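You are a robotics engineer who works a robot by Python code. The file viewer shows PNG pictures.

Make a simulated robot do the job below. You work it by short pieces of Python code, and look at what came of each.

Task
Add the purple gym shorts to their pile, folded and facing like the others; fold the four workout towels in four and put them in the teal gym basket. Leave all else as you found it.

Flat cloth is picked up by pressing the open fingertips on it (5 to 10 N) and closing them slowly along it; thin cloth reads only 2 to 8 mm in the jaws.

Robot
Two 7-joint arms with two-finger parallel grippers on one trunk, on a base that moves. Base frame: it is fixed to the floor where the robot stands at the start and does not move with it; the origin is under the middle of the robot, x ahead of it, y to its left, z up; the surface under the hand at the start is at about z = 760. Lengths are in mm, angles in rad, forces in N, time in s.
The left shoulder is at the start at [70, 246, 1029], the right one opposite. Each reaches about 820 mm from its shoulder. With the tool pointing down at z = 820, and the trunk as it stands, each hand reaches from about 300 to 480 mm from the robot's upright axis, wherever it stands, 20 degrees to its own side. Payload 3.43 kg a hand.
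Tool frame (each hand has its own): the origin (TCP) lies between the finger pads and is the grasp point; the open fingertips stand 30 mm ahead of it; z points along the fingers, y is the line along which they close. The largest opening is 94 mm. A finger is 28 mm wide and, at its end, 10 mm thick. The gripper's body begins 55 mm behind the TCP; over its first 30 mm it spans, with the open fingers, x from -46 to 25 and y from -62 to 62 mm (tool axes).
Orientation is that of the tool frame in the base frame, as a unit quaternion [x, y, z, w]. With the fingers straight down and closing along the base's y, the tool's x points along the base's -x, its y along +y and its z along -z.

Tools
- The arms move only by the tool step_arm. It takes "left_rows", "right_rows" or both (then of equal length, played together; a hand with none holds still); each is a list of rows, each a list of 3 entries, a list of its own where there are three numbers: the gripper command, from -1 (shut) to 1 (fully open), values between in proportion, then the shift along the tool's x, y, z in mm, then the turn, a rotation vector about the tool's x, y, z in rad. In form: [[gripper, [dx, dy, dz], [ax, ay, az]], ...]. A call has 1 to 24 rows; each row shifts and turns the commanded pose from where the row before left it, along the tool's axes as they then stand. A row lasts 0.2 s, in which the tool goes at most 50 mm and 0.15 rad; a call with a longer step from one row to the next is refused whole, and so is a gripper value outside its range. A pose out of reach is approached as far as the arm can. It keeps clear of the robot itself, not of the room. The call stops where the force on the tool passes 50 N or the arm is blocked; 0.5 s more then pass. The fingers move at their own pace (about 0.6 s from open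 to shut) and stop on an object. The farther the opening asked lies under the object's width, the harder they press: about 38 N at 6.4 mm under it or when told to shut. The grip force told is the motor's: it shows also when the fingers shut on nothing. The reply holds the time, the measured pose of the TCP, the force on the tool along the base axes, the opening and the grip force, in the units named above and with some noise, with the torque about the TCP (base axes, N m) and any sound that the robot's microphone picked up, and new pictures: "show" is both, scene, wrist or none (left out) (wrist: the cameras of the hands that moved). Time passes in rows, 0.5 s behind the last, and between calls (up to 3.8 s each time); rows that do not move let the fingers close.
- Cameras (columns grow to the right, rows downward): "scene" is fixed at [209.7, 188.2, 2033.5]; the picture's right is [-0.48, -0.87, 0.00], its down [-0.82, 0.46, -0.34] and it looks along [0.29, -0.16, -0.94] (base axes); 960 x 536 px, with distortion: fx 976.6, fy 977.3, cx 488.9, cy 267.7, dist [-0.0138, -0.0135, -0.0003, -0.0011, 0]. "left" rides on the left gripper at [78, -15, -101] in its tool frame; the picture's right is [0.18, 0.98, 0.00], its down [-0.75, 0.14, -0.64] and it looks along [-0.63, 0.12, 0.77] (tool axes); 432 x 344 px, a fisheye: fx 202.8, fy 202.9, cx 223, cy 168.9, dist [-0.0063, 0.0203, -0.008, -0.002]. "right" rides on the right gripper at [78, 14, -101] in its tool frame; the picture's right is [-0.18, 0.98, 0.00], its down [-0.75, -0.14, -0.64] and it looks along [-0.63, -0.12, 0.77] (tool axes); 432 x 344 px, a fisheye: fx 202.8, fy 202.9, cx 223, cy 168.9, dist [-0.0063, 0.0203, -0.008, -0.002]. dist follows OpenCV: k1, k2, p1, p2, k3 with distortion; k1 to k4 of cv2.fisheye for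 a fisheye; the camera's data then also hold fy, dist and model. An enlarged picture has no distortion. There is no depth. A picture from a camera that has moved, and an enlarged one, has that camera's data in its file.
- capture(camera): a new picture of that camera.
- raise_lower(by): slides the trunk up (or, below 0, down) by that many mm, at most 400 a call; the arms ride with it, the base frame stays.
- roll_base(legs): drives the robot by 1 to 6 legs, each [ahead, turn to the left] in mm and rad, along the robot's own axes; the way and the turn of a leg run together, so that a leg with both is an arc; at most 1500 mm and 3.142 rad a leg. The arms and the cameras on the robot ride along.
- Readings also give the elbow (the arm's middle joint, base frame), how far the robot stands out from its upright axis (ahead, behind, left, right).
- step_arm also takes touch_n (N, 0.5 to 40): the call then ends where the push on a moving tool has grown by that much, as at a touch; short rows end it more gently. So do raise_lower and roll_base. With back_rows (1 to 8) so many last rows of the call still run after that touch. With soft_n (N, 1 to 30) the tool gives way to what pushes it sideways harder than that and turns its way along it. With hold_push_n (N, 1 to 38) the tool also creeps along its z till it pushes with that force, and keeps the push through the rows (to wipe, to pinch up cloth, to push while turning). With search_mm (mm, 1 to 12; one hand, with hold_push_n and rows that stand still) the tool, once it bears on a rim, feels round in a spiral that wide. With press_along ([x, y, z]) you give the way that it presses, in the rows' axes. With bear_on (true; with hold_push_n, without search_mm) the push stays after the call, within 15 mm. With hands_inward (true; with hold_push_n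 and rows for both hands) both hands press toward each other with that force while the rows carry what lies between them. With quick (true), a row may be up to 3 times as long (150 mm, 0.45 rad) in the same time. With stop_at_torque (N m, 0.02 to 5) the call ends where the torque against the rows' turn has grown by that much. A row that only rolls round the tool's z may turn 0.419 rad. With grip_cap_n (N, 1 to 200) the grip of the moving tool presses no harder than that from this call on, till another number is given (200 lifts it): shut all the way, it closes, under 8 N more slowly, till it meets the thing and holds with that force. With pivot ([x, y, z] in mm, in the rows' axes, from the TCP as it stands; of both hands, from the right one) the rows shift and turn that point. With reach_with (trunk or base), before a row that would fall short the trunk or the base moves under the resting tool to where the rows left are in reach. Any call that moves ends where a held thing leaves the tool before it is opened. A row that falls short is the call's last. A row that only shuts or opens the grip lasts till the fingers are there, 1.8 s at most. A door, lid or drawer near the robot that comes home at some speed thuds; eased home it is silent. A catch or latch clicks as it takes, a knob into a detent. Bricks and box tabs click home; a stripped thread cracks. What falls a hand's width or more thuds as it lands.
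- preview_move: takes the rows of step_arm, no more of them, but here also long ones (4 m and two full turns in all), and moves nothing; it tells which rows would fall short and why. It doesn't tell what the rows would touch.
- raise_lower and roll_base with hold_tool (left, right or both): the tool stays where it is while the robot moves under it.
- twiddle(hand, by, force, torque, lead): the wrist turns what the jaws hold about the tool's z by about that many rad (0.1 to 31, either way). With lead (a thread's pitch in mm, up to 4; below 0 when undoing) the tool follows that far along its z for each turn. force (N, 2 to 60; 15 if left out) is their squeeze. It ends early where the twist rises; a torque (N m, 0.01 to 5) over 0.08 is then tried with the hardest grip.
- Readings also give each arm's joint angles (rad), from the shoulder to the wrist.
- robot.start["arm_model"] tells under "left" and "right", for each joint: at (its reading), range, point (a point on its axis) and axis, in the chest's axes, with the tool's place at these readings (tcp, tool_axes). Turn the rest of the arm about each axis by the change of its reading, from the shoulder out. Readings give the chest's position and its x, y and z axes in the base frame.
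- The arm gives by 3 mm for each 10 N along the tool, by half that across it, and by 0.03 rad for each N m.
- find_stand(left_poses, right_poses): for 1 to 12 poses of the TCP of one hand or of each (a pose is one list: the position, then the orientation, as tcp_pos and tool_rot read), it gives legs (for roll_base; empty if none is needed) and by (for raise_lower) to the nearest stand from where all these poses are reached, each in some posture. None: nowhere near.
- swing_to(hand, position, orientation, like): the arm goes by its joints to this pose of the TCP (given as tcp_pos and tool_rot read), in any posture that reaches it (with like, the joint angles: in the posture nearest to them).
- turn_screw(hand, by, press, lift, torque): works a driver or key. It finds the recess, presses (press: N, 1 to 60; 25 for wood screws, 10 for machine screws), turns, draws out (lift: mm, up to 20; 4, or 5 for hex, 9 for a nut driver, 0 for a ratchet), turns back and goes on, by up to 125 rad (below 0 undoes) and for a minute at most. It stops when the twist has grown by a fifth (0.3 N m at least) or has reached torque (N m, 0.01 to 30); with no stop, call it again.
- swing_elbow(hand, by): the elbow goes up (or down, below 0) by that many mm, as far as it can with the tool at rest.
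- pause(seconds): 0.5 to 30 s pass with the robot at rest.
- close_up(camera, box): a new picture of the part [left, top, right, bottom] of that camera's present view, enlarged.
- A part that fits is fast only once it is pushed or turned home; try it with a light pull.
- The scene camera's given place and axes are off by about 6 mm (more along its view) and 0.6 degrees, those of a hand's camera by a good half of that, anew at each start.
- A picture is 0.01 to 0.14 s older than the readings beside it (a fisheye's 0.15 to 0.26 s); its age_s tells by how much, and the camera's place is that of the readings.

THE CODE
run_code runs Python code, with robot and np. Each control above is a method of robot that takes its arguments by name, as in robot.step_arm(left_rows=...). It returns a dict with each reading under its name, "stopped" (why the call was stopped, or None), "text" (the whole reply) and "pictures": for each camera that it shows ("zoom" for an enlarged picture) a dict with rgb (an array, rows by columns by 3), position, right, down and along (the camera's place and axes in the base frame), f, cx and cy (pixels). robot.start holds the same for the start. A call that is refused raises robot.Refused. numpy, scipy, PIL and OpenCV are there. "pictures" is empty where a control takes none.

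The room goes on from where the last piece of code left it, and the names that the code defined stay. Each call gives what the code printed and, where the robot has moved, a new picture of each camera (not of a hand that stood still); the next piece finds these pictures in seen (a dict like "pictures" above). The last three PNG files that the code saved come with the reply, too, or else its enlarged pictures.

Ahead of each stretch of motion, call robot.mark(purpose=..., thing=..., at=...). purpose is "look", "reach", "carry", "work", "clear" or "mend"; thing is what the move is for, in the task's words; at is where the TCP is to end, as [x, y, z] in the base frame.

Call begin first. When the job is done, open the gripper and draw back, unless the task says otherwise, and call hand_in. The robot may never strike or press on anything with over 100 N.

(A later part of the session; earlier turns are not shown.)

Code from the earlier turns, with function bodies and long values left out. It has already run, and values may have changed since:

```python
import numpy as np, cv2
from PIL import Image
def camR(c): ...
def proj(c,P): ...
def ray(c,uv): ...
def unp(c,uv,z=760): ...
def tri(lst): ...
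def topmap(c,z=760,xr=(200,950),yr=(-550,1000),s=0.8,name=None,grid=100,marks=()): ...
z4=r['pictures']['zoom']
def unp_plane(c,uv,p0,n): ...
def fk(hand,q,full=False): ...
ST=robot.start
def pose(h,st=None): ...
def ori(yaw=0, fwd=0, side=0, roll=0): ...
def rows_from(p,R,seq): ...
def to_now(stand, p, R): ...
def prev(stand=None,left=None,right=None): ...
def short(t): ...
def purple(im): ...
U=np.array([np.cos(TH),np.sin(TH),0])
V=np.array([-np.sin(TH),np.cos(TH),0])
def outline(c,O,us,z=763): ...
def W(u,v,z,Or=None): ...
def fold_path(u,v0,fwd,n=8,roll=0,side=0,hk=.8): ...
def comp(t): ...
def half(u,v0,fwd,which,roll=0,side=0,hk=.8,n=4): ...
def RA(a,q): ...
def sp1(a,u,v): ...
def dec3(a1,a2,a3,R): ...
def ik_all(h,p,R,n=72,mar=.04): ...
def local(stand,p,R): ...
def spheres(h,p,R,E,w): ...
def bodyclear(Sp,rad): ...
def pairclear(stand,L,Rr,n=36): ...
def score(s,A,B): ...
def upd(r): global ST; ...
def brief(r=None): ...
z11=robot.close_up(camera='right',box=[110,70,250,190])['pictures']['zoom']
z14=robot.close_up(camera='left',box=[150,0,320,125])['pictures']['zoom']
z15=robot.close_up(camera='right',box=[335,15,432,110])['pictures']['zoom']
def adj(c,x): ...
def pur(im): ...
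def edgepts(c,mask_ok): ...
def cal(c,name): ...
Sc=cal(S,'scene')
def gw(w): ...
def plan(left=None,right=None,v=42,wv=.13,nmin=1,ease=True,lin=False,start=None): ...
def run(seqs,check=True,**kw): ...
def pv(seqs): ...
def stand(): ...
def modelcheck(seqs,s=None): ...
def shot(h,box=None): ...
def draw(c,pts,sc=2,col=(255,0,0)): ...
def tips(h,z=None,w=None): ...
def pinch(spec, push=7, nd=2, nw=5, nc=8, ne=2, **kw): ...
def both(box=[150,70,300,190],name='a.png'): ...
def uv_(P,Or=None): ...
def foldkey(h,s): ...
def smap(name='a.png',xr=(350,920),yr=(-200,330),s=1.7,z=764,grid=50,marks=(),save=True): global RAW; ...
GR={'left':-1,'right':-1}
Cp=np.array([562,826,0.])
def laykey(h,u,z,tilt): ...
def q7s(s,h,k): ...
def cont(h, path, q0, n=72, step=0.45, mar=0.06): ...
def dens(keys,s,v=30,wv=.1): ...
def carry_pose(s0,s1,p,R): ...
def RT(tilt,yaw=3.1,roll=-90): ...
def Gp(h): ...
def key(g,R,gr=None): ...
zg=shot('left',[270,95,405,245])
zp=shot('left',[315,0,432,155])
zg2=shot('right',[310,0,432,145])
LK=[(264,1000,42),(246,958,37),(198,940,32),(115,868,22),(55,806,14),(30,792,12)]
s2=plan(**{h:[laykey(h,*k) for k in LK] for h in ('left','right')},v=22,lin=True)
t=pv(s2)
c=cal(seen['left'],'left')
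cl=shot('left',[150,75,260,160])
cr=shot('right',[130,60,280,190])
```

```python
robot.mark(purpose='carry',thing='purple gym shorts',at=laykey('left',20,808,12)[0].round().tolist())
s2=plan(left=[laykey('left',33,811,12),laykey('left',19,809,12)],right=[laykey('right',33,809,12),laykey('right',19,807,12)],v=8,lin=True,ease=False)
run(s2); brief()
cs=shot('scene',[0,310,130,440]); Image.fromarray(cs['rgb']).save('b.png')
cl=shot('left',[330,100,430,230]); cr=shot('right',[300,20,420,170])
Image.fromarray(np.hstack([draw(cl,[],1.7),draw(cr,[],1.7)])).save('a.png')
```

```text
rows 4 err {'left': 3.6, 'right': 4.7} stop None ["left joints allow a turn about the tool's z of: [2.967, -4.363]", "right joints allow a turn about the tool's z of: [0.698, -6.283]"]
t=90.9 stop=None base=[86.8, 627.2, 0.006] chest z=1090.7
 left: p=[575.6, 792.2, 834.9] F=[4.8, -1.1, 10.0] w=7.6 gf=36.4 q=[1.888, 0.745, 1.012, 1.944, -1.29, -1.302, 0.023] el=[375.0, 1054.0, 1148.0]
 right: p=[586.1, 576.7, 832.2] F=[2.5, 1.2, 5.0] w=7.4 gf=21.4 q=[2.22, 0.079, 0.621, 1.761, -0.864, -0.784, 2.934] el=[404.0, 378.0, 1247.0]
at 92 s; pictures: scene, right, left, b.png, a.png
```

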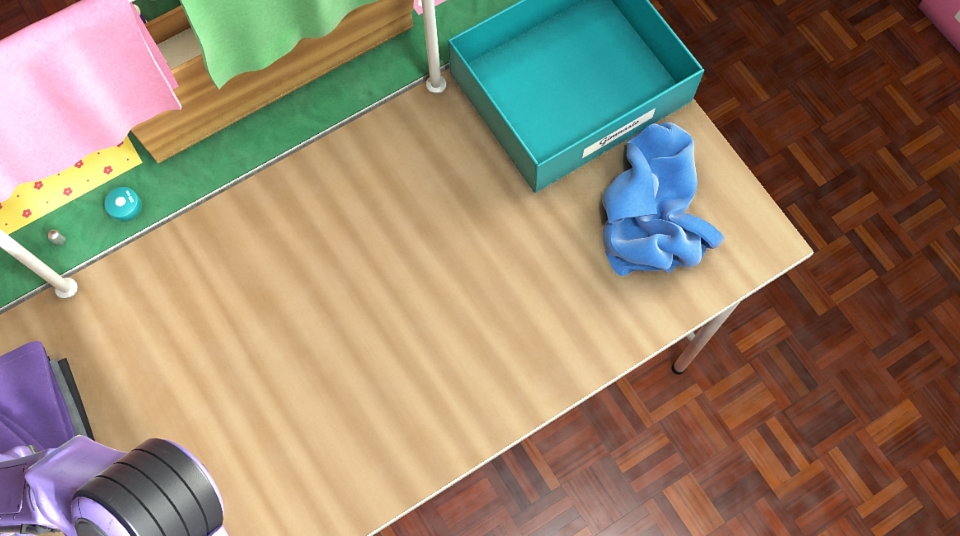

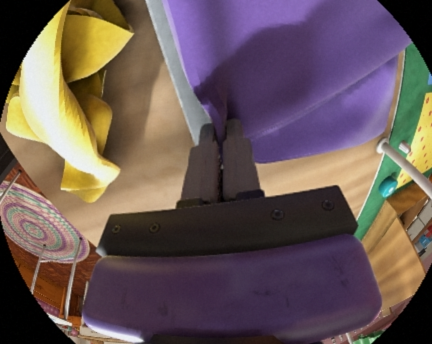

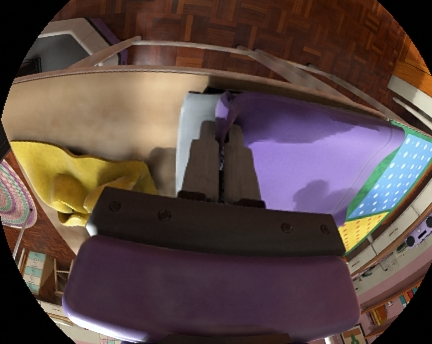

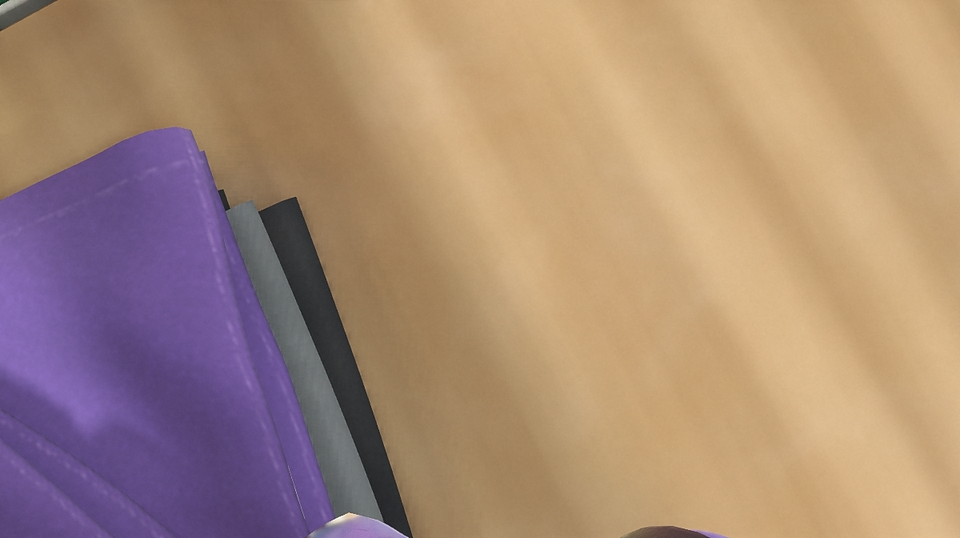

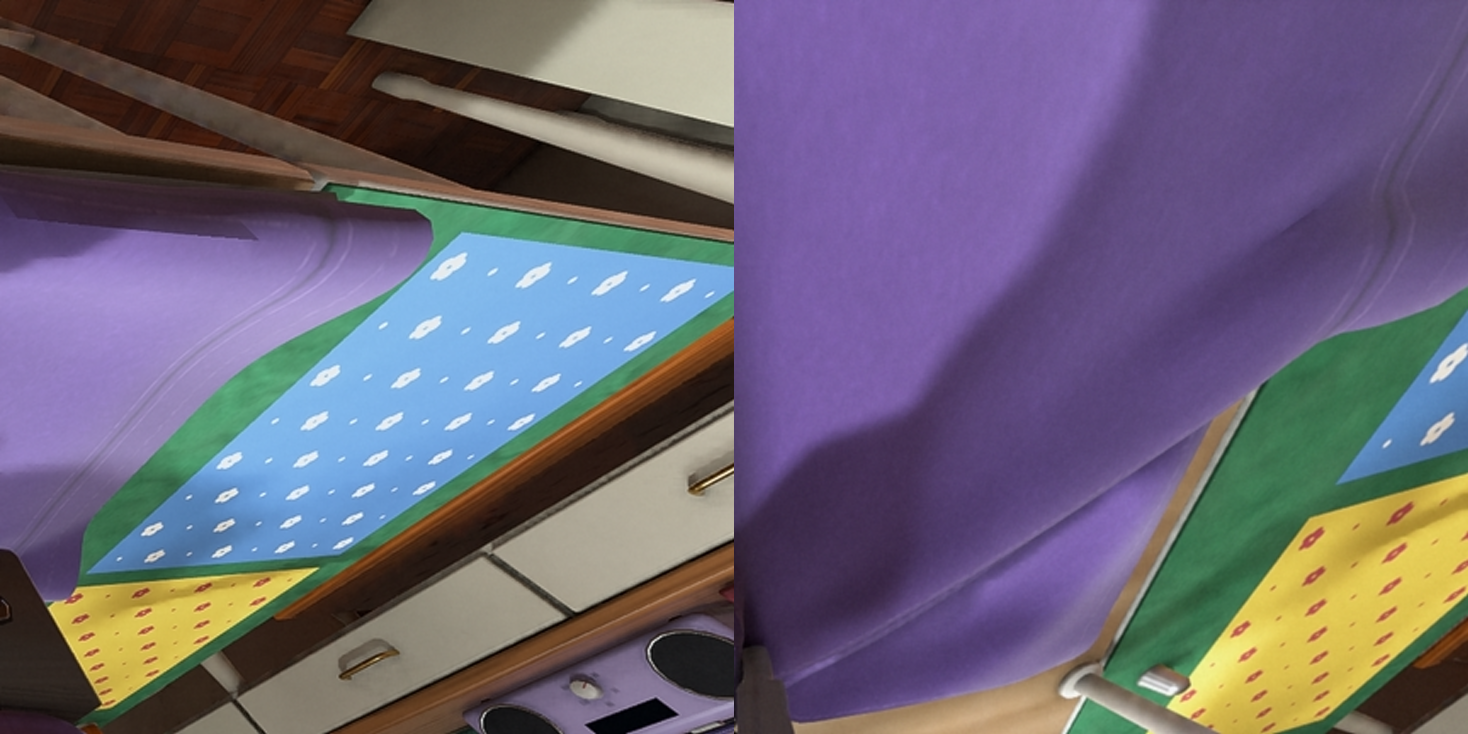

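```python
print(uv_(unp(cal(seen['left'],'left'),[(183,96),(176,190)],790),Cp))
robot.mark(purpose='clear',thing='purple gym shorts',at=laykey('left',-40,960,5)[0].round().tolist())
seqs={}
for h in ('left','right'):
    s=[]
    for u,z,t,w in ((20,811,12,12),(19,814,12,20),(17,814,12,24),(8,814,11,24),(-2,814,10,24),(-12,815,9,24),(-22,818,8,24),(-30,830,7,26),(-34,858,6,32),(-37,895,5,40),(-39,930,5,46),(-40,955,5,50),(-40,965,5,50)):
        k=laykey(h,u,z,t); s.append((k[0],k[1],gw(w)))
    seqs[h]=s
t=pv(seqs); print(t)
if 'every' in t:
    run(seqs); brief()
    cl=shot('left',[200,60,420,240]); cr=shot('right',[200,0,420,200])
    Image.fromarray(np.hstack([draw(cl,[],1.7),draw(cr,[],1.7)])).save('a.png')
```

```text
[[ -12.5   -8.3  790. ]
 [ -13.  -106.8  790. ]]
every row is in reach
rows 13 err {'left': 3.8, 'right': 1.1} stop None ["left joints allow a turn about the tool's z of: [3.84, -4.014]", "right joints allow a turn about the tool's z of: [0.873, -6.283]"]
t=95.3 stop=None base=[86.8, 627.2, 0.006] chest z=1091.0
 left: p=[521.7, 788.1, 991.2] F=[-0.1, -0.1, -0.5] w=50.6 gf=0.0 q=[2.255, 0.812, 1.1, 2.049, -0.702, -1.674, 0.084] el=[329.0, 1068.0, 1219.0]
 right: p=[533.7, 574.2, 994.1] F=[0.1, 0.3, 0.3] w=49.9 gf=0.1 q=[2.686, 0.122, 0.651, 1.874, -0.202, -1.11, 2.67] el=[307.0, 366.0, 1341.0]
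at 95 s; pictures: scene, right, left, a.png
```

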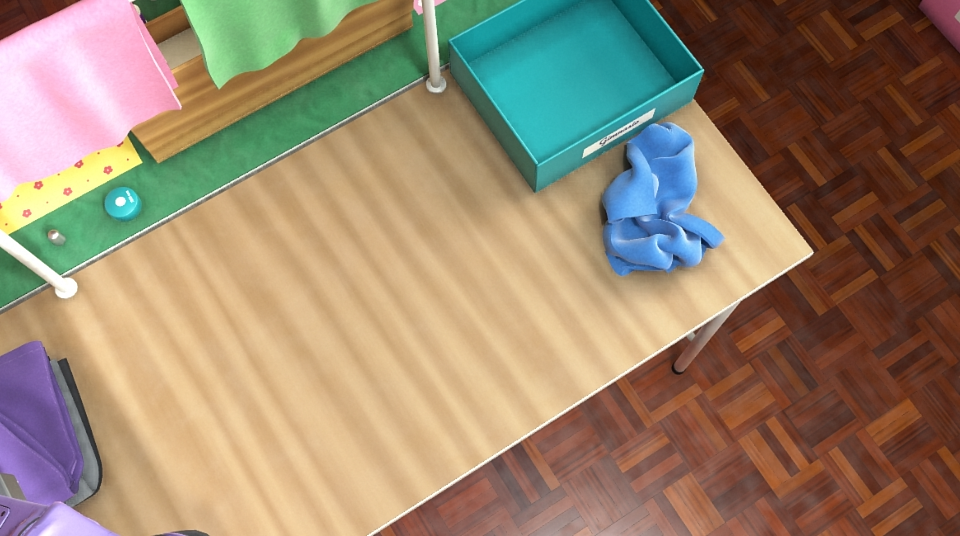

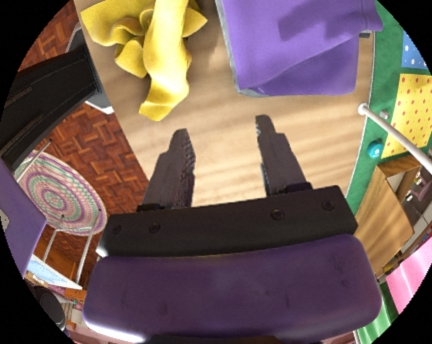

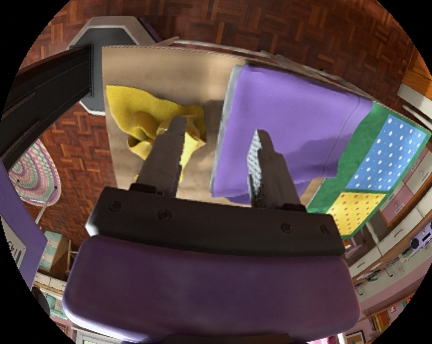

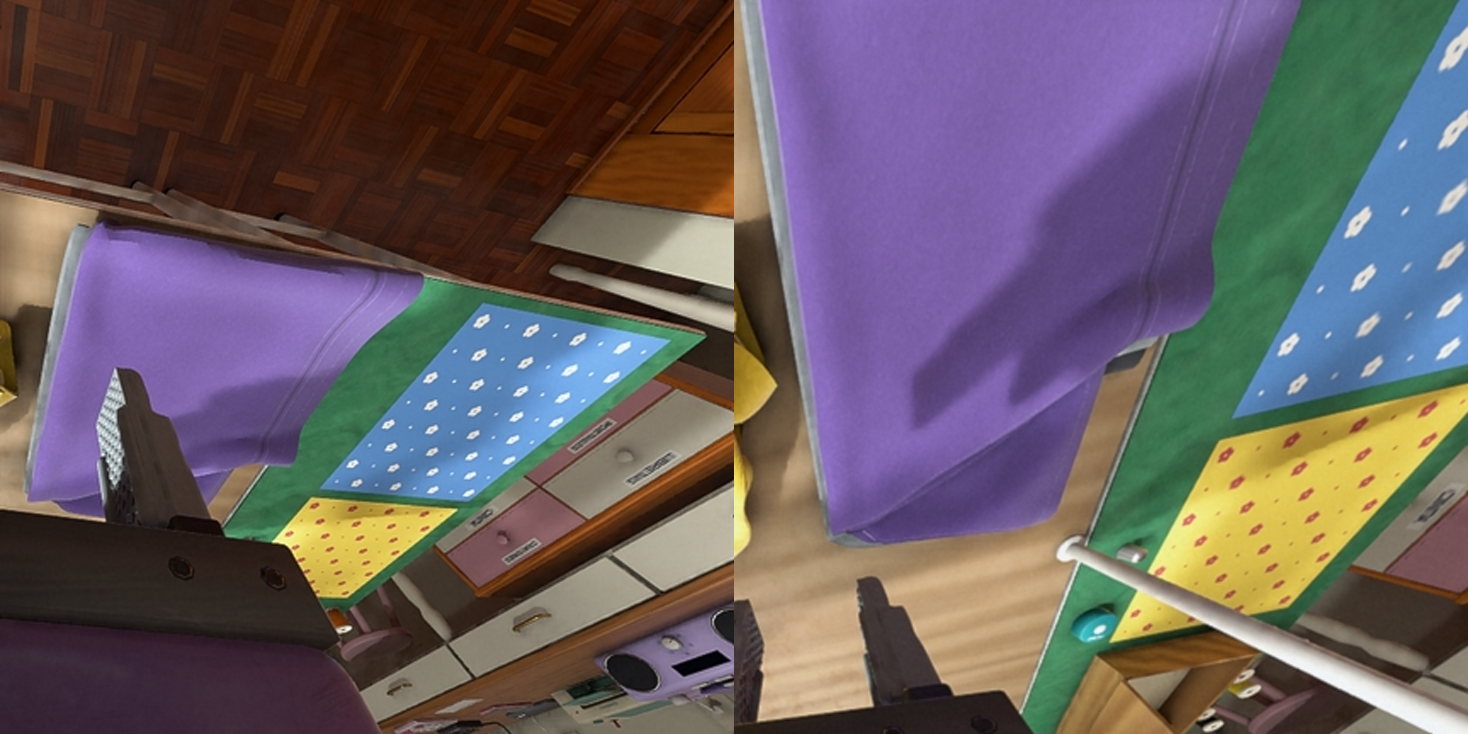

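```python
P4={h:cal(seen[h],h) for h in seen}
Image.fromarray(np.hstack([topmap(P4[h],z=797,xr=(520,920),yr=(480,880),s=1.8,grid=50) for h in ('left','right')])).save('b.png')
yl=shot('left',[100,75,215,190]); yr_=shot('right',[80,0,210,130])
Image.fromarray(np.hstack([draw(yl,[],1.7),draw(yr_,[],1.7)])).save('a.png')
cs=shot('scene',[0,330,130,536]); Image.fromarray(cs['rgb'][:,:400]).save('c.png')
```

```text
at 95 s; pictures: b.png, a.png, c.png
```

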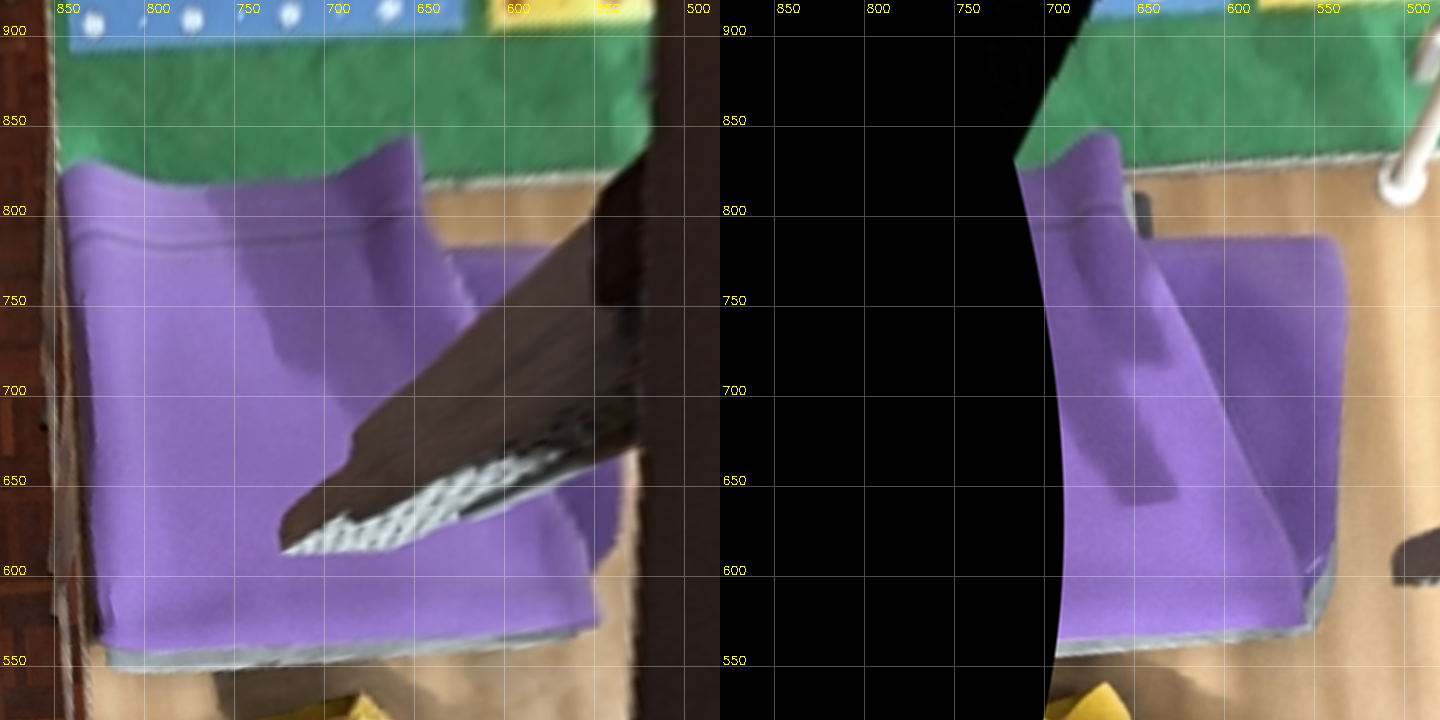

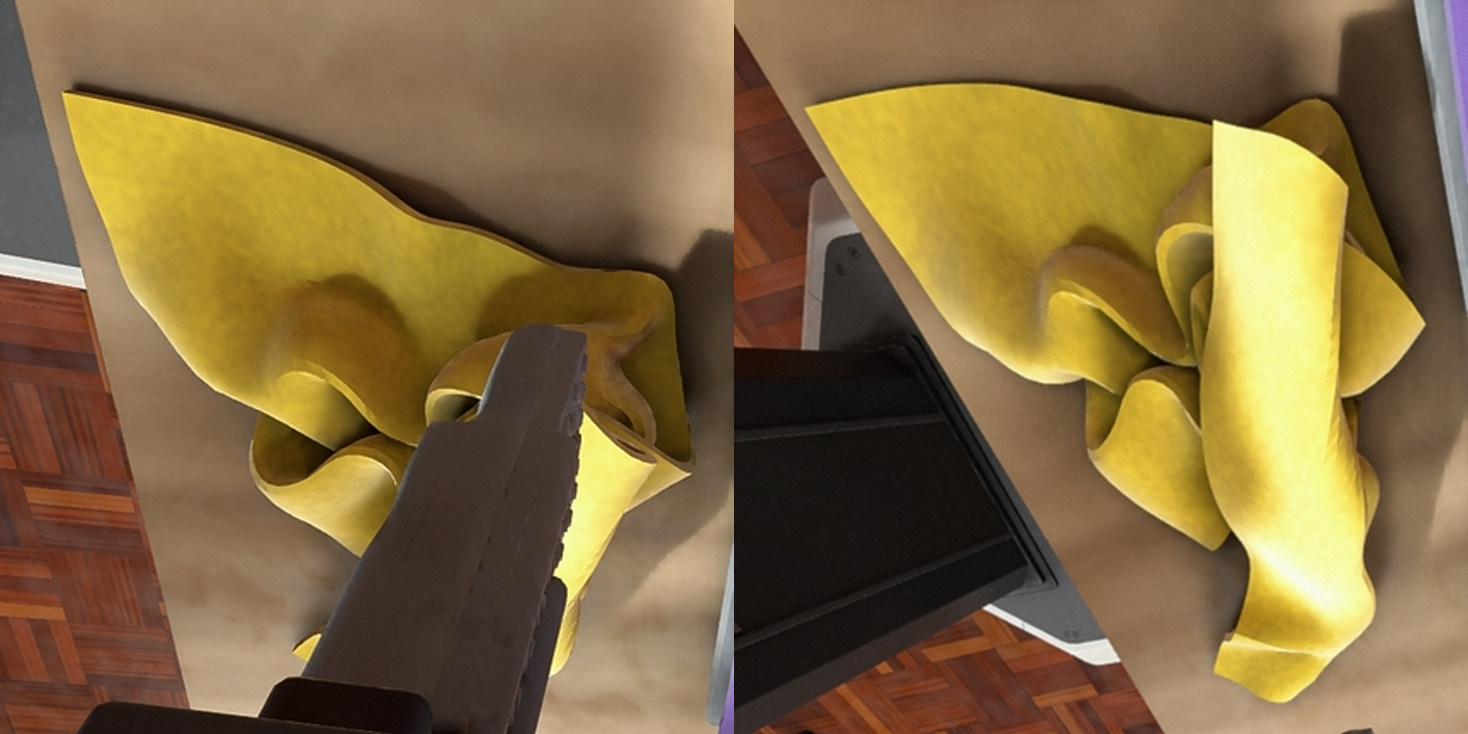

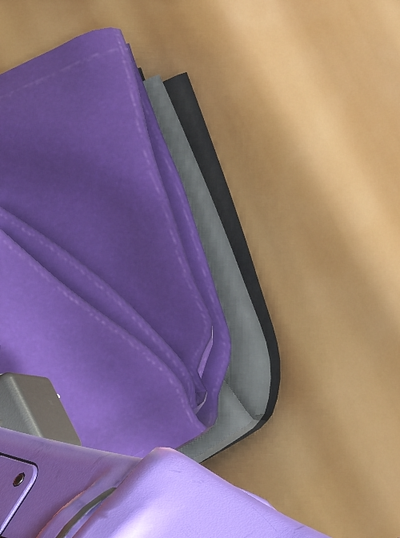

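```python
def px(u,v,sc,off=0): return ((u-off+.5)/sc-.5,(v+.5)/sc-.5)
print('green BL',tri([(Sc,(219,89)),(zg,px(108,88,1.15))]))
print('green BR',tri([(zg,px(17,293,1.15)),(zg2,px(1111,403,1.15,994))]))
print('pink BR front',tri([(Sc,(182,109)),(zg,px(150,37,1.15))]),tri([(Sc,(182,109)),(zp,px(615,402,1.15,497))]))
print('pink BR back',tri([(Sc,(178,88)),(zg,px(150,27,1.15))]))
pA=unp(Sc,[(66,289)],762)[0]; pB=unp(Sc,[(436,85)],762)[0]
print('plane',unp_plane(zg,[px(430,248,1.15),px(108,88,1.15),px(205,425,1.15)],pA,U).round(),unp_plane(zp,[px(787,66,1.15,497),px(615,402,1.15,497),px(810,478,1.15,497)],pA,U).round(),unp_plane(zg2,[px(1111,403,1.15,994),px(1378,425,1.15,994),px(1330,465,1.15,994)],pA,U).round())
z4c=cal(z4,'scene')
print('basket foot',unp(z4c,[(304,358),(597,186),(147,140)],760).round())
for z in (850,860,870,880): print(z,unp(z4c,[(307,307),(616,130),(143,77)],z).round().tolist())
print('floor in',unp(z4c,[(180,118),(563,152),(440,-3)],764).round())
z14c=cal(z14,'left'); z15c=cal(z15,'right'); z11c=cal(z11,'right'); k=760/432
print('A',tri([(yl,px(65,92,1.7)),(yr_,px(806,107,1.7,734)),(z14c,px(681,196,k)),(z15c,px(1510,218,k,760))]))
print('C',tri([(yl,px(692,472,1.7)),(yr_,px(1425,322,1.7,734))]))
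print('strip end',tri([(yr_,px(1213,120,1.7,734)),(z14c,px(486,596,k)),(z15c,px(1310,594,k,760))]))
print('B',tri([(yr_,px(1214,672,1.7,734)),(z14c,px(110,203,k)),(z15c,px(1003,460,k,760))]))
print('D',tri([(yr_,px(1214,550,1.7,734)),(z14c,px(254,335,k)),(z15c,px(1091,494,k,760))]))
```

```text
green BL (array([ 857.7,  178. , 1035.3]), [1.5, 1.5])
green BR (array([ 878.9,  -54.7, 1043.5]), [0.9, 0.9])
pink BR front (array([ 843.9,  223.1, 1050.8]), [3.5, 3.5]) (array([ 846.1,  223.7, 1047.5]), [3.0, 3.0])
pink BR back (array([ 885.1,  221.1, 1031.3]), [0.5, 0.5])
plane [[ 869.  169. 1244.]
 [ 869.  174. 1031.]
 [ 880.  -36. 1242.]] [[ 853.  458. 1039.]
 [ 866.  219. 1039.]
 [ 867.  216. 1242.]] [[ 881.  -55. 1043.]
 [ 881.  -59. 1245.]
 [ 883.  -95. 1239.]]
basket foot [[ 668. -149.  760.]
 [ 685. -428.  760.]
 [ 894. -133.  760.]]
850 [[669.0, -147.0, 850.0], [684.0, -423.0, 850.0], [895.0, -134.0, 850.0]]
860 [[665.0, -144.0, 860.0], [680.0, -417.0, 860.0], [889.0, -131.0, 860.0]]
870 [[661.0, -141.0, 870.0], [676.0, -412.0, 870.0], [883.0, -128.0, 870.0]]
880 [[657.0, -138.0, 880.0], [672.0, -407.0, 880.0], [878.0, -126.0, 880.0]]
floor in [[ 897. -165.  764.]
 [ 722. -419.  764.]
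 [ 895. -408.  764.]]
A (array([344.6, 747.9, 763.4]), [0.5, 1.3, 1.7, 0.5])
C (array([540.8, 665.9, 776.7]), [1.1, 1.1])
strip end (array([486.8, 717.8, 814.6]), [0.7, 1.1, 0.6])
B (array([396.3, 537.8, 764.1]), [1.9, 2.2, 0.7])
D (array([421.8, 597.8, 765.9]), [1.3, 2.1, 1.3])
at 95 s; pictures: none, as the robot has not moved
```

```python
pA_=np.array([366,713,803.]); RA_=ori(2)
sq=plan(right=[([420,660,930],ori(-35,2),gw(46)),([368,711,840],ori(-3),gw(46)),(pA_,RA_,gw(46))],left=[([520,860,1020],RT(10),gw(60)),([510,900,1040],RT(15),gw(70)),([510,905,1042],RT(15),gw(70))],v=36)
t=pv(sq); print(len(sq['left']),t,modelcheck(sq))
if 'every' in t:
    robot.mark(purpose='reach',thing='yellow workout towel',at=pA_.tolist())
    run(sq); brief()
    cr=shot('right',[130,60,320,200]); Image.fromarray(draw(cr,tips('right',764),2)).save('a.png')
```

```text
14 every row is in reach [62, 57, 55, 60, 72, 88, 107, 111, 102, 83, 67, 57, 55, 57]
rows 14 err {'left': 0.4, 'right': 0.9} stop None ["left joints allow a turn about the tool's z of: [2.967, -3.142]", "right joints allow a turn about the tool's z of: [0.175, -5.411]"]
t=98.6 stop=None base=[86.8, 627.2, 0.006] chest z=1091.1
 left: p=[510.0, 905.1, 1041.6] F=[0.2, -0.9, -0.1] w=69.8 gf=0.0 q=[2.477, 1.257, 1.042, 2.204, -0.775, -1.873, -0.038] el=[233.0, 1142.0, 1171.0]
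 right: p=[365.8, 713.9, 803.0] F=[0.3, 0.0, 1.3] w=46.6 gf=0.1 q=[2.213, -0.281, 0.949, 1.936, -0.827, -0.81, 1.941] el=[385.0, 487.0, 1240.0]
at 99 s; pictures: scene, right, left, a.png
```

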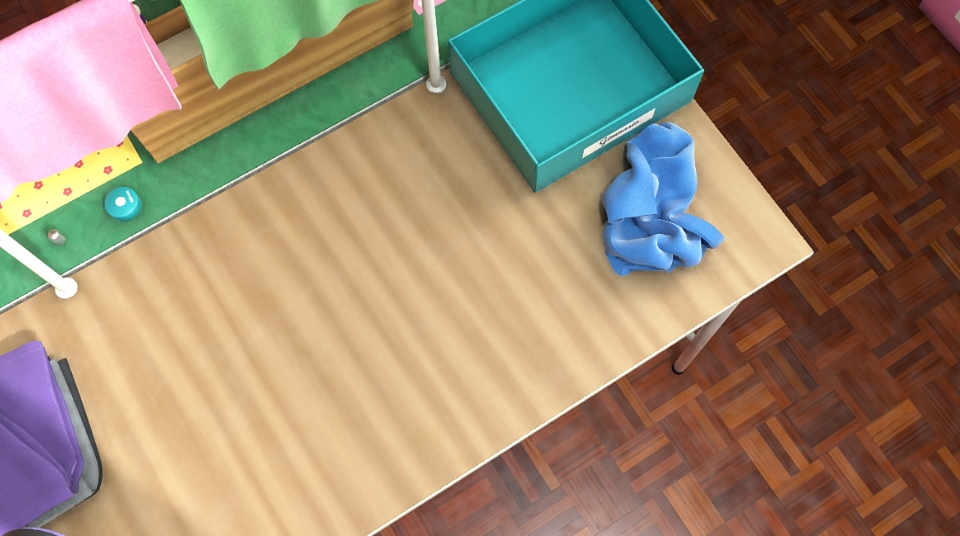

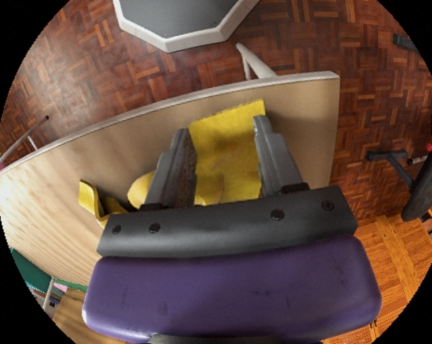

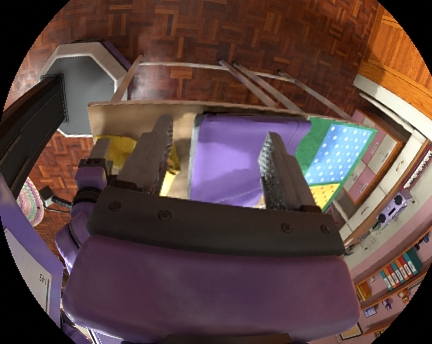

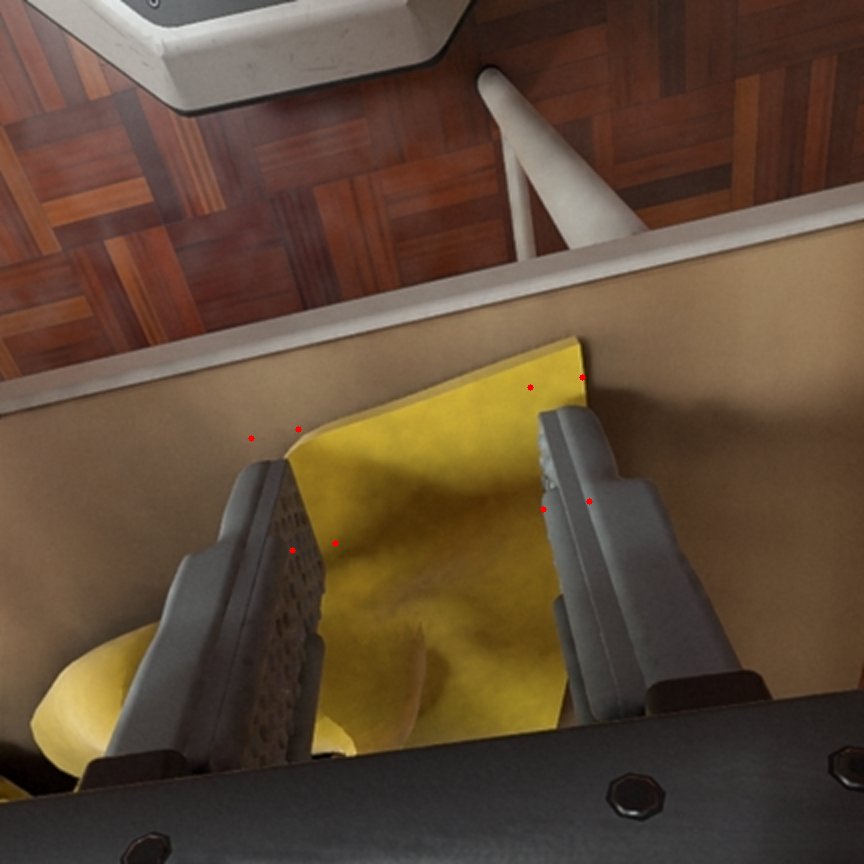

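```python
def pinch2(spec,**kw):
    ok=pinch(spec,**kw)
    if not ok and 'left the tool' in (ST['stopped'] or ''):
        for h in spec: GR[h]=-1
        run({h:[(*pose(h),-1)]*2 for h in spec})
robot.mark(purpose='work',thing='yellow workout towel',at=[369,713,793])
pinch2({'right':([369,713,795],RA_,0*V)},push=7,nd=2,nw=3,nc=7,ne=2); brief()
cr=shot('right',[130,60,320,200]); Image.fromarray(draw(cr,[],2)).save('a.png')
```

```text
rows 14 err {'right': 1.5} stop None ["right joints allow a turn about the tool's z of: [0.0, -5.411]"]
t=106.3 stop=None base=[86.8, 627.2, 0.006] chest z=1091.1
 left: p=[510.0, 905.4, 1041.5] F=[0.1, -0.8, 0.0] w=69.8 gf=0.1 q=[2.475, 1.258, 1.042, 2.204, -0.777, -1.873, -0.038] el=[233.0, 1142.0, 1171.0]
 right: p=[369.5, 713.2, 796.4] F=[0.4, 0.8, 6.7] w=6.3 gf=7.2 q=[2.204, -0.29, 0.929, 1.927, -0.841, -0.787, 1.927] el=[386.0, 489.0, 1237.0]
at 106 s; pictures: scene, right, a.png
```

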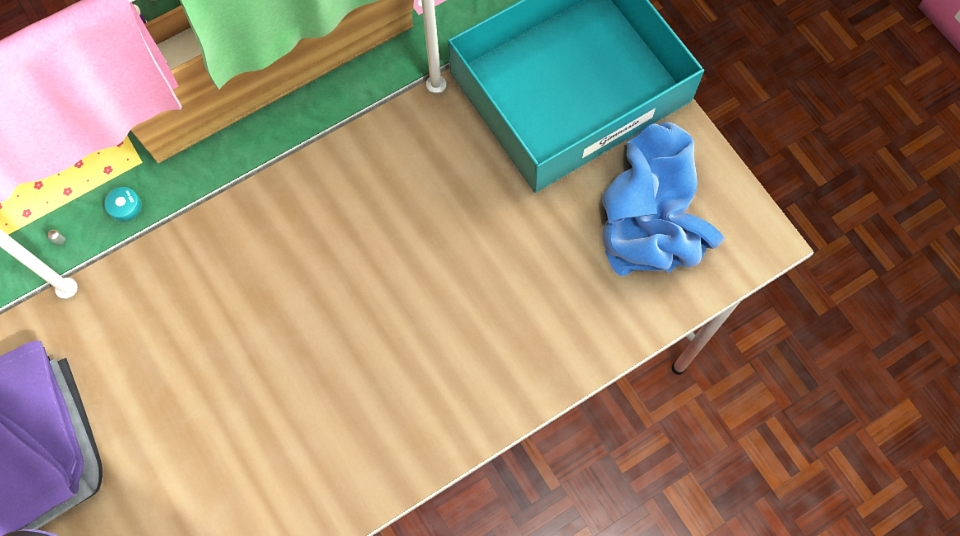

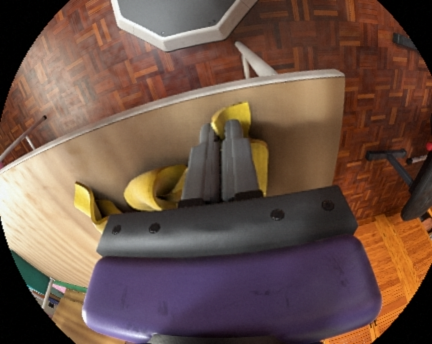

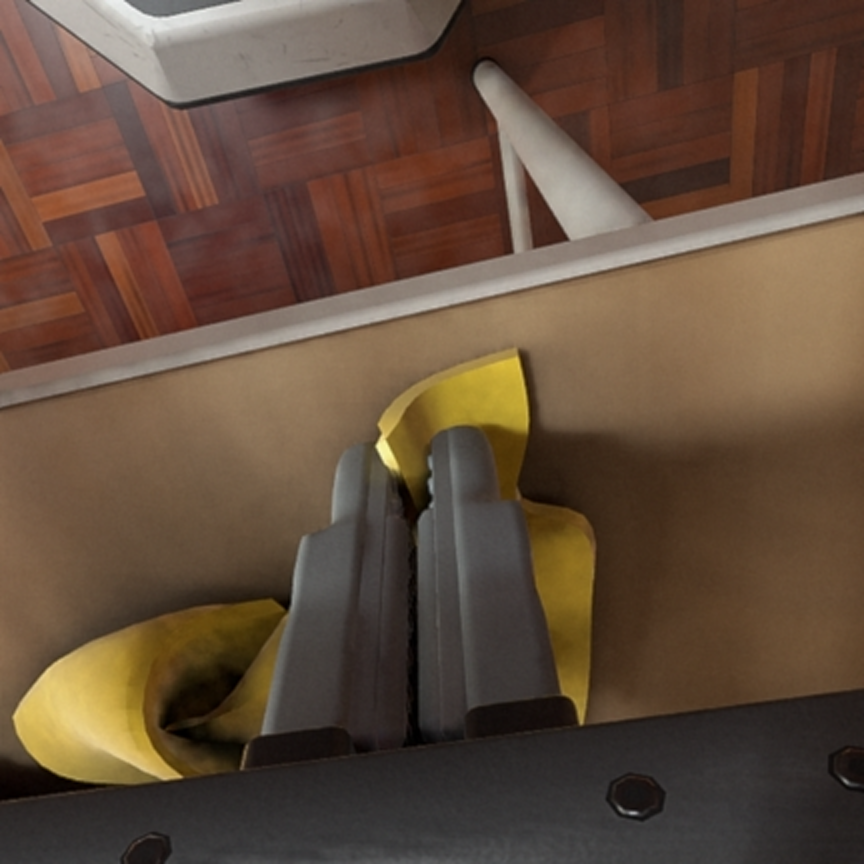

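```python
ks=[key([375,705,850],RT(0,3,8)),key([410,630,1020],RT(15,3,40)),key([470,520,1180],RT(40,3,70)),key([540,440,1290],RT(60,3,90))]
sq=plan(right=ks,v=36); t=pv(sq); print(len(sq['right']),t,modelcheck(sq))
if 'every' in t:
    robot.mark(purpose='carry',thing='yellow workout towel',at=ks[-1][0].round().tolist())
    run(sq); brief()
    c=shot('left'); Image.fromarray(draw(c,[],2)).save('a.png')
```

```text
19 every row is in reach [59, 58, 60, 60, 60, 63, 67, 72, 77, 82, 79, 76, 77, 83, 89, 99, 113, 127, 135]
rows 19 err {'right': 2.4} stop None ["right joints allow a turn about the tool's z of: [2.967, -3.491]"]
t=110.8 stop=None base=[86.8, 627.2, 0.006] chest z=1090.9
 left: p=[510.2, 905.2, 1041.4] F=[-0.3, -0.6, 0.5] w=69.8 gf=0.0 q=[2.477, 1.257, 1.042, 2.204, -0.775, -1.873, -0.038] el=[233.0, 1142.0, 1171.0]
 right: p=[514.2, 439.2, 1302.7] F=[-0.4, 0.7, -1.1] w=5.9 gf=5.3 q=[2.562, 1.026, 1.593, 2.096, -1.004, -1.854, 0.061] el=[256.0, 150.0, 1238.0]
at 111 s; pictures: scene, right, a.png
```

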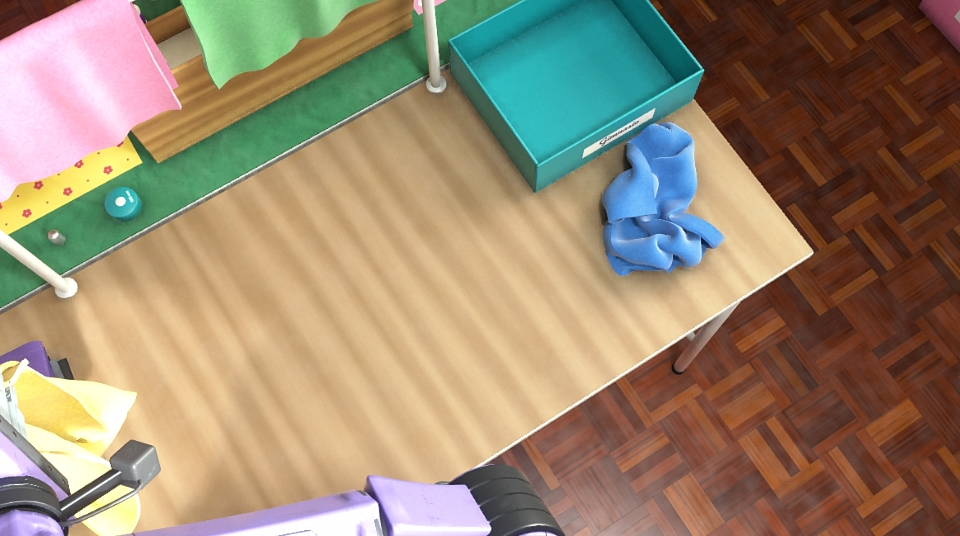

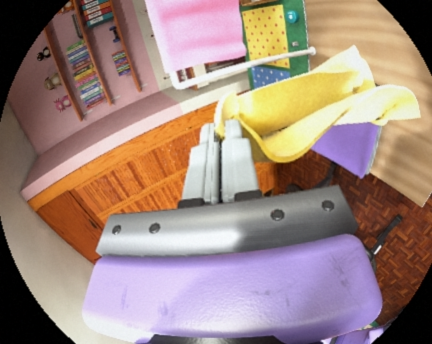

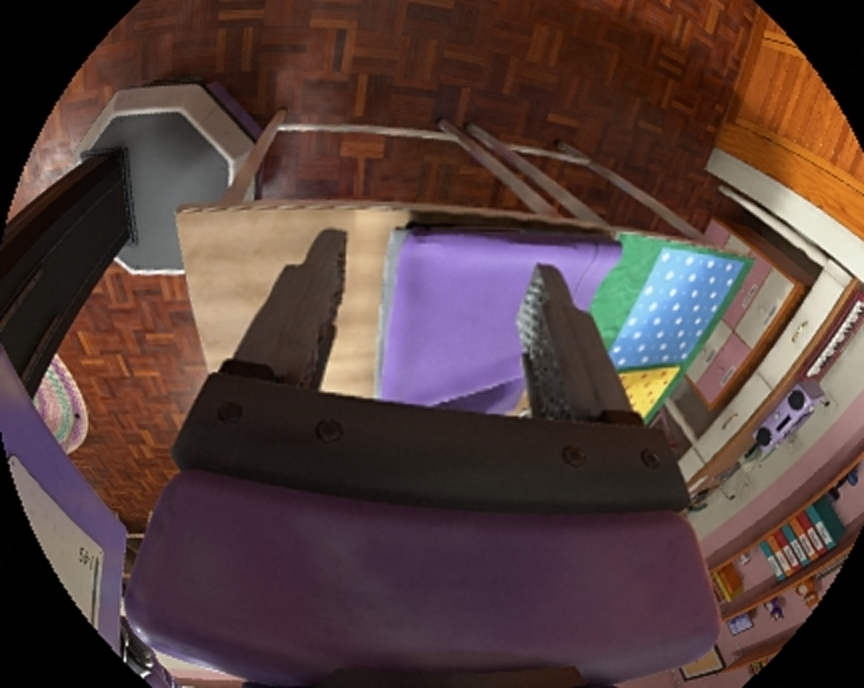

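```python
cs=shot('scene',[0,345,200,536]); cr=shot('right',[205,25,425,185])
Image.fromarray(np.hstack([draw(cs,[],1.4)[:750,:760],draw(cr,[],750/432)[:750]])).save('a.png'); print(cs['rgb'].shape)
```

```text
(538, 960, 3)
at 115 s; pictures: a.png
```

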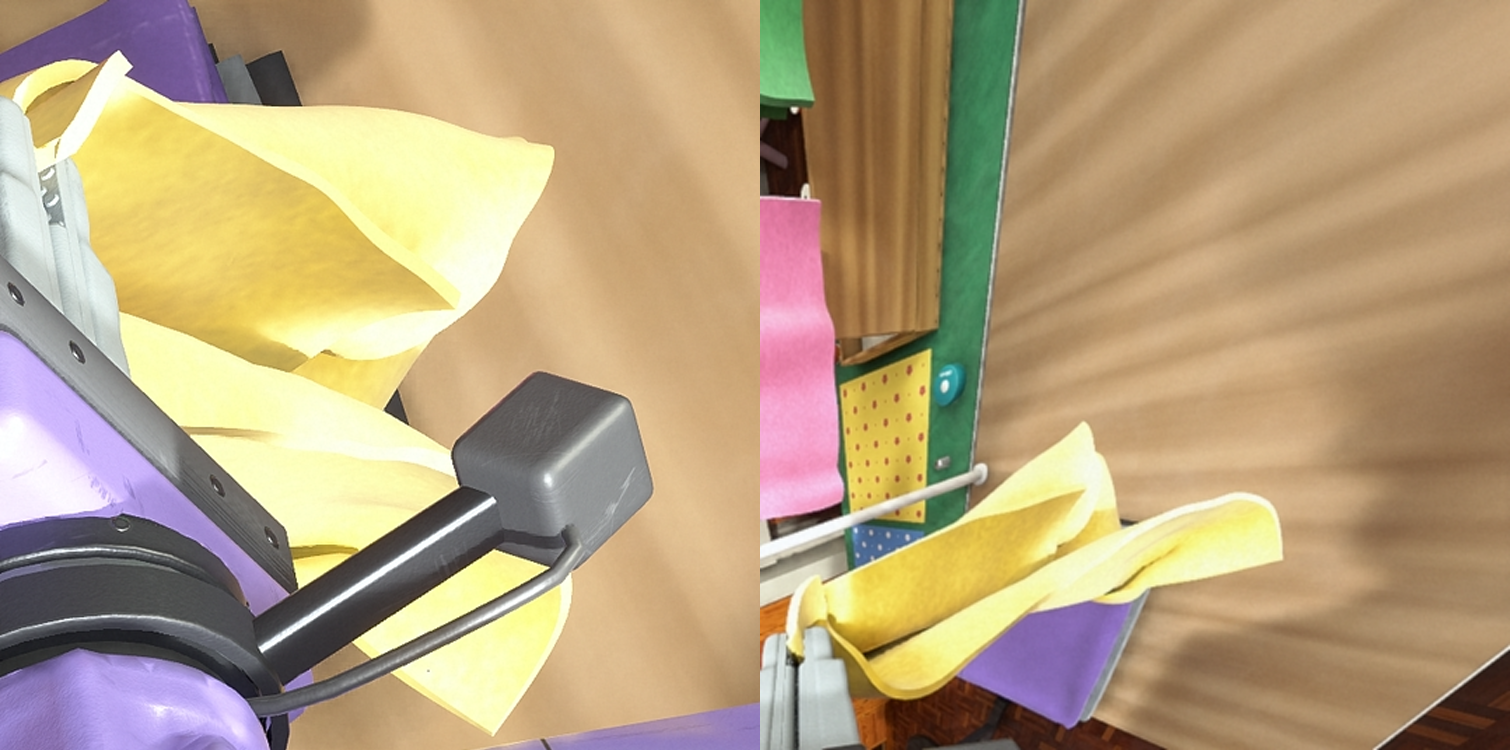

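```python
k=750/432
print('C',tri([(cs,px(460,305,1.4)),(cr,px(1085,490,k,760))]))
print('long corner',tri([(cs,px(493,735,1.4)),(cr,px(1282,560,k,760))]))
print('lobe',tri([(cs,px(554,148,1.4)),(cr,px(1086,423,k,760))]))
print('bump',tri([(cs,px(325,352,1.4)),(cr,px(1055,550,k,760))]))
def epi(c1,uv1,c2,poly):
    # point on the polyline in view 2 that best matches uv1 in view 1
    poly=np.array(poly,float); pts=np.concatenate([a+(b-a)*np.linspace(0,1,30)[:,None] for a,b in zip(poly[:-1],poly[1:])])
    rs=[tri([(c1,uv1),(c2,q)]) for q in pts]; return min(rs,key=lambda r:r[1][0])
poly=[px(u,v,k,760) for u,v in ((825,578),(900,548),(975,520),(1040,500),(1085,490))]
for q in ((400,255),(320,187),(240,140),(160,98)): print(q,epi(cs,px(*q,1.4),cr,poly))
print(Gp('right'))
```

```text
C (array([ 529.4,  413.5, 1109. ]), [0.1, 0.1])
long corner (array([464.3, 481.3, 969.3]), [1.8, 1.8])
lobe (array([ 591.8,  399.2, 1007.2]), [1.4, 1.4])
bump (array([ 536.9,  447.7, 1102.7]), [0.4, 0.4])
(400, 255) (array([ 523.1,  404.7, 1176.6]), [0.0, 0.0])
(320, 187) (array([ 539.2,  410. , 1194.8]), [0.0, 0.0])
(240, 140) (array([ 539.2,  409.2, 1239.3]), [0.0, 0.0])
(160, 98) (array([ 543.4,  411.8, 1268.1]), [0.6, 0.6])
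[ 540.13069789  440.58239881 1287.67708814]
at 115 s; pictures: none, as the robot has not moved
```

```python
cs2=shot('scene',[30,440,170,536]); cr2=shot('right',[335,75,425,135])
Image.fromarray(np.hstack([draw(cs2,[],1)[:538,:900],draw(cr2,[],538/432)[:538]])).save('a.png')
polyL=[px(u,v,k,760) for u,v in ((960,668),(1020,605),(1100,545),(1150,522),(1200,502),(1240,494),(1265,498),(1277,515),(1282,560))]
for q in ((540,670),(568,610),(570,580),(452,455),(380,412),(300,378)): print('long',q,epi(cs,px(*q,1.4),cr,polyL))
polyS=[px(u,v,k,760) for u,v in ((1282,560),(1210,575),(1150,590),(1120,602),(1090,600),(1040,610))]
for q in ((440,697),(400,665),(360,635)): print('short',q,epi(cs,px(*q,1.4),cr,polyS))
```

```text
long (540, 670) (array([468.2, 458.7, 995.9]), [0.0, 0.0])
long (568, 610) (array([ 1129.6,  1071.4, -1501. ]), [0.0, 0.0])
long (570, 580) (array([ 470.3,  428.5, 1055. ]), [0.0, 0.0])
long (452, 455) (array([ 525.5,  452.8, 1016.7]), [0.1, 0.1])
long (380, 412) (array([ 461.5,  396.4, 1268.4]), [0.3, 0.3])
long (300, 378) (array([ 491.9,  424.7, 1214.8]), [2.9, 2.9])
short (440, 697) (array([484.1, 495. , 958.1]), [0.0, 0.0])
short (400, 665) (array([493.2, 497. , 973. ]), [0.2, 0.2])
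short (360, 635) (array([501.6, 499.1, 988.1]), [0.1, 0.1])
at 119 s; pictures: a.png
```

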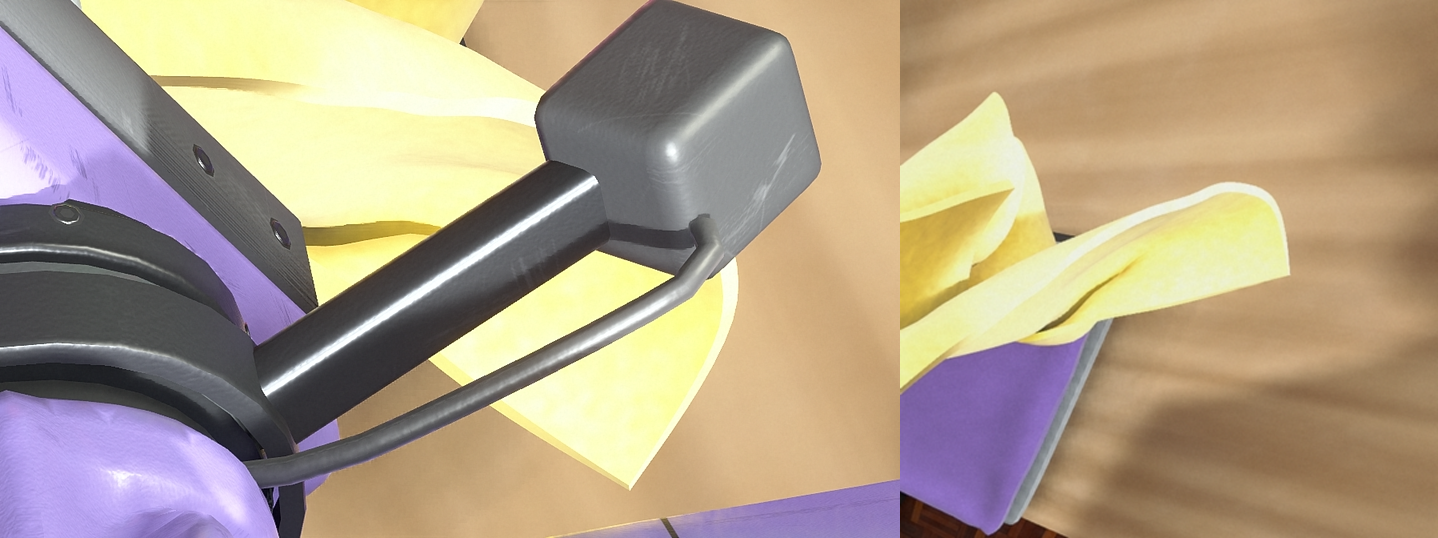

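```python
def goto(x,y,hd,back=False,**kw):
    s0=stand(); dx,dy=x-s0[0],y-s0[1]; a=np.arctan2(dy,dx)+(np.pi if back else 0); D=np.hypot(dx,dy)
    wrap=lambda t:float((t+np.pi)%(2*np.pi)-np.pi)
    legs=[[0,wrap(a-np.radians(s0[2]))],[float(-D if back else D),0],[0,wrap(np.radians(hd)-a)]]
    legs=[l for l in legs if abs(l[0])>3 or abs(l[1])>.02]
    upd(robot.roll_base(legs=legs,**kw)); brief(); print(np.round(stand(),1))
robot.mark(purpose='carry',thing='yellow workout towel',at=[570,-90,1302])
goto(130,80,5)
```

```text
t=130.2 stop=None base=[141.8, 82.8, 0.088] chest z=1090.9
 left: p=[543.0, 391.9, 1041.7] F=[-0.5, -0.6, 0.0] w=69.8 gf=0.1 q=[2.478, 1.257, 1.04, 2.203, -0.775, -1.869, -0.04] el=[246.0, 606.0, 1171.0]
 right: p=[585.3, -72.0, 1302.9] F=[-1.3, 1.4, -0.2] w=5.9 gf=6.2 q=[2.566, 1.026, 1.59, 2.094, -1.002, -1.852, 0.058] el=[351.0, -381.0, 1238.0]
[142.7  80.2   5.3  61.8]
at 130 s; pictures: scene, right, left
```

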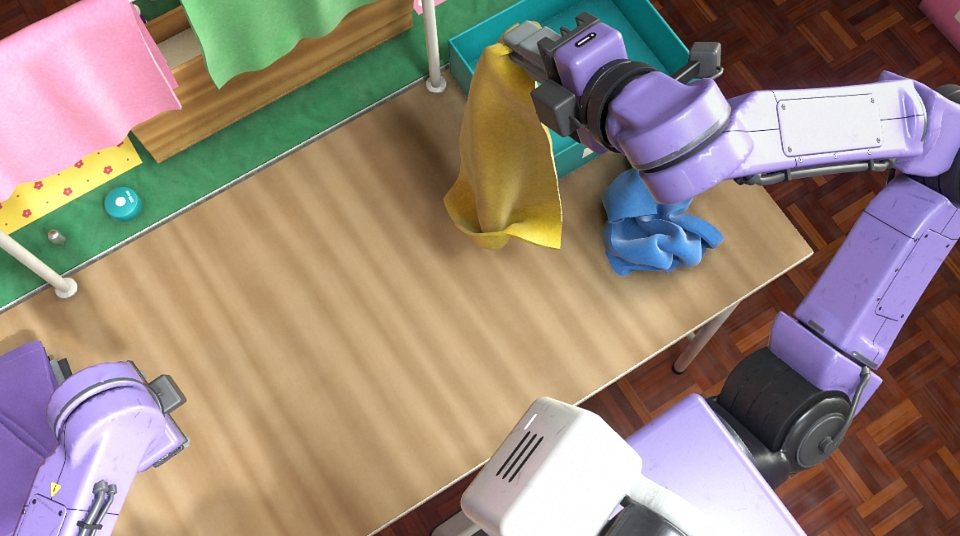

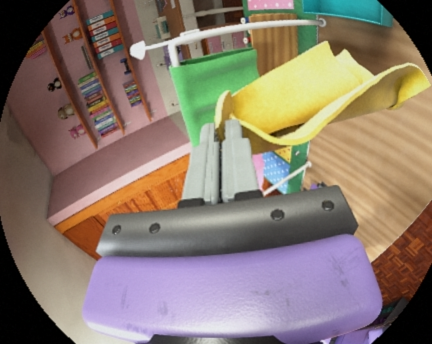

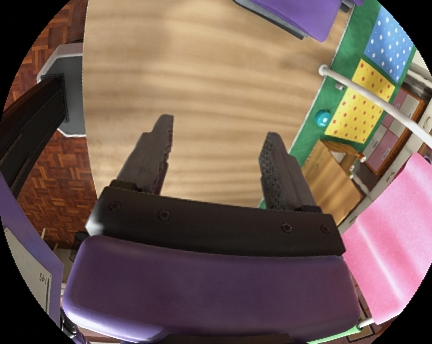

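```python
def pair(a,b,name='a.png',H=760,crop=None):
    ims=[]
    for c in (a,b):
        im=draw(c,[],H/c['rgb'].shape[0])[:H]; ims.append(im)
    if crop: ims[0]=ims[0][:,crop[0]:crop[1]]
    Image.fromarray(np.hstack(ims)).save(name); return ims[0].shape[1]
cs=shot('scene',[430,35,580,260]); cr=shot('right',[205,20,432,165])
print(pair(cs,cr,crop=(300,1060)))
```

```text
760
at 135 s; pictures: a.png
```

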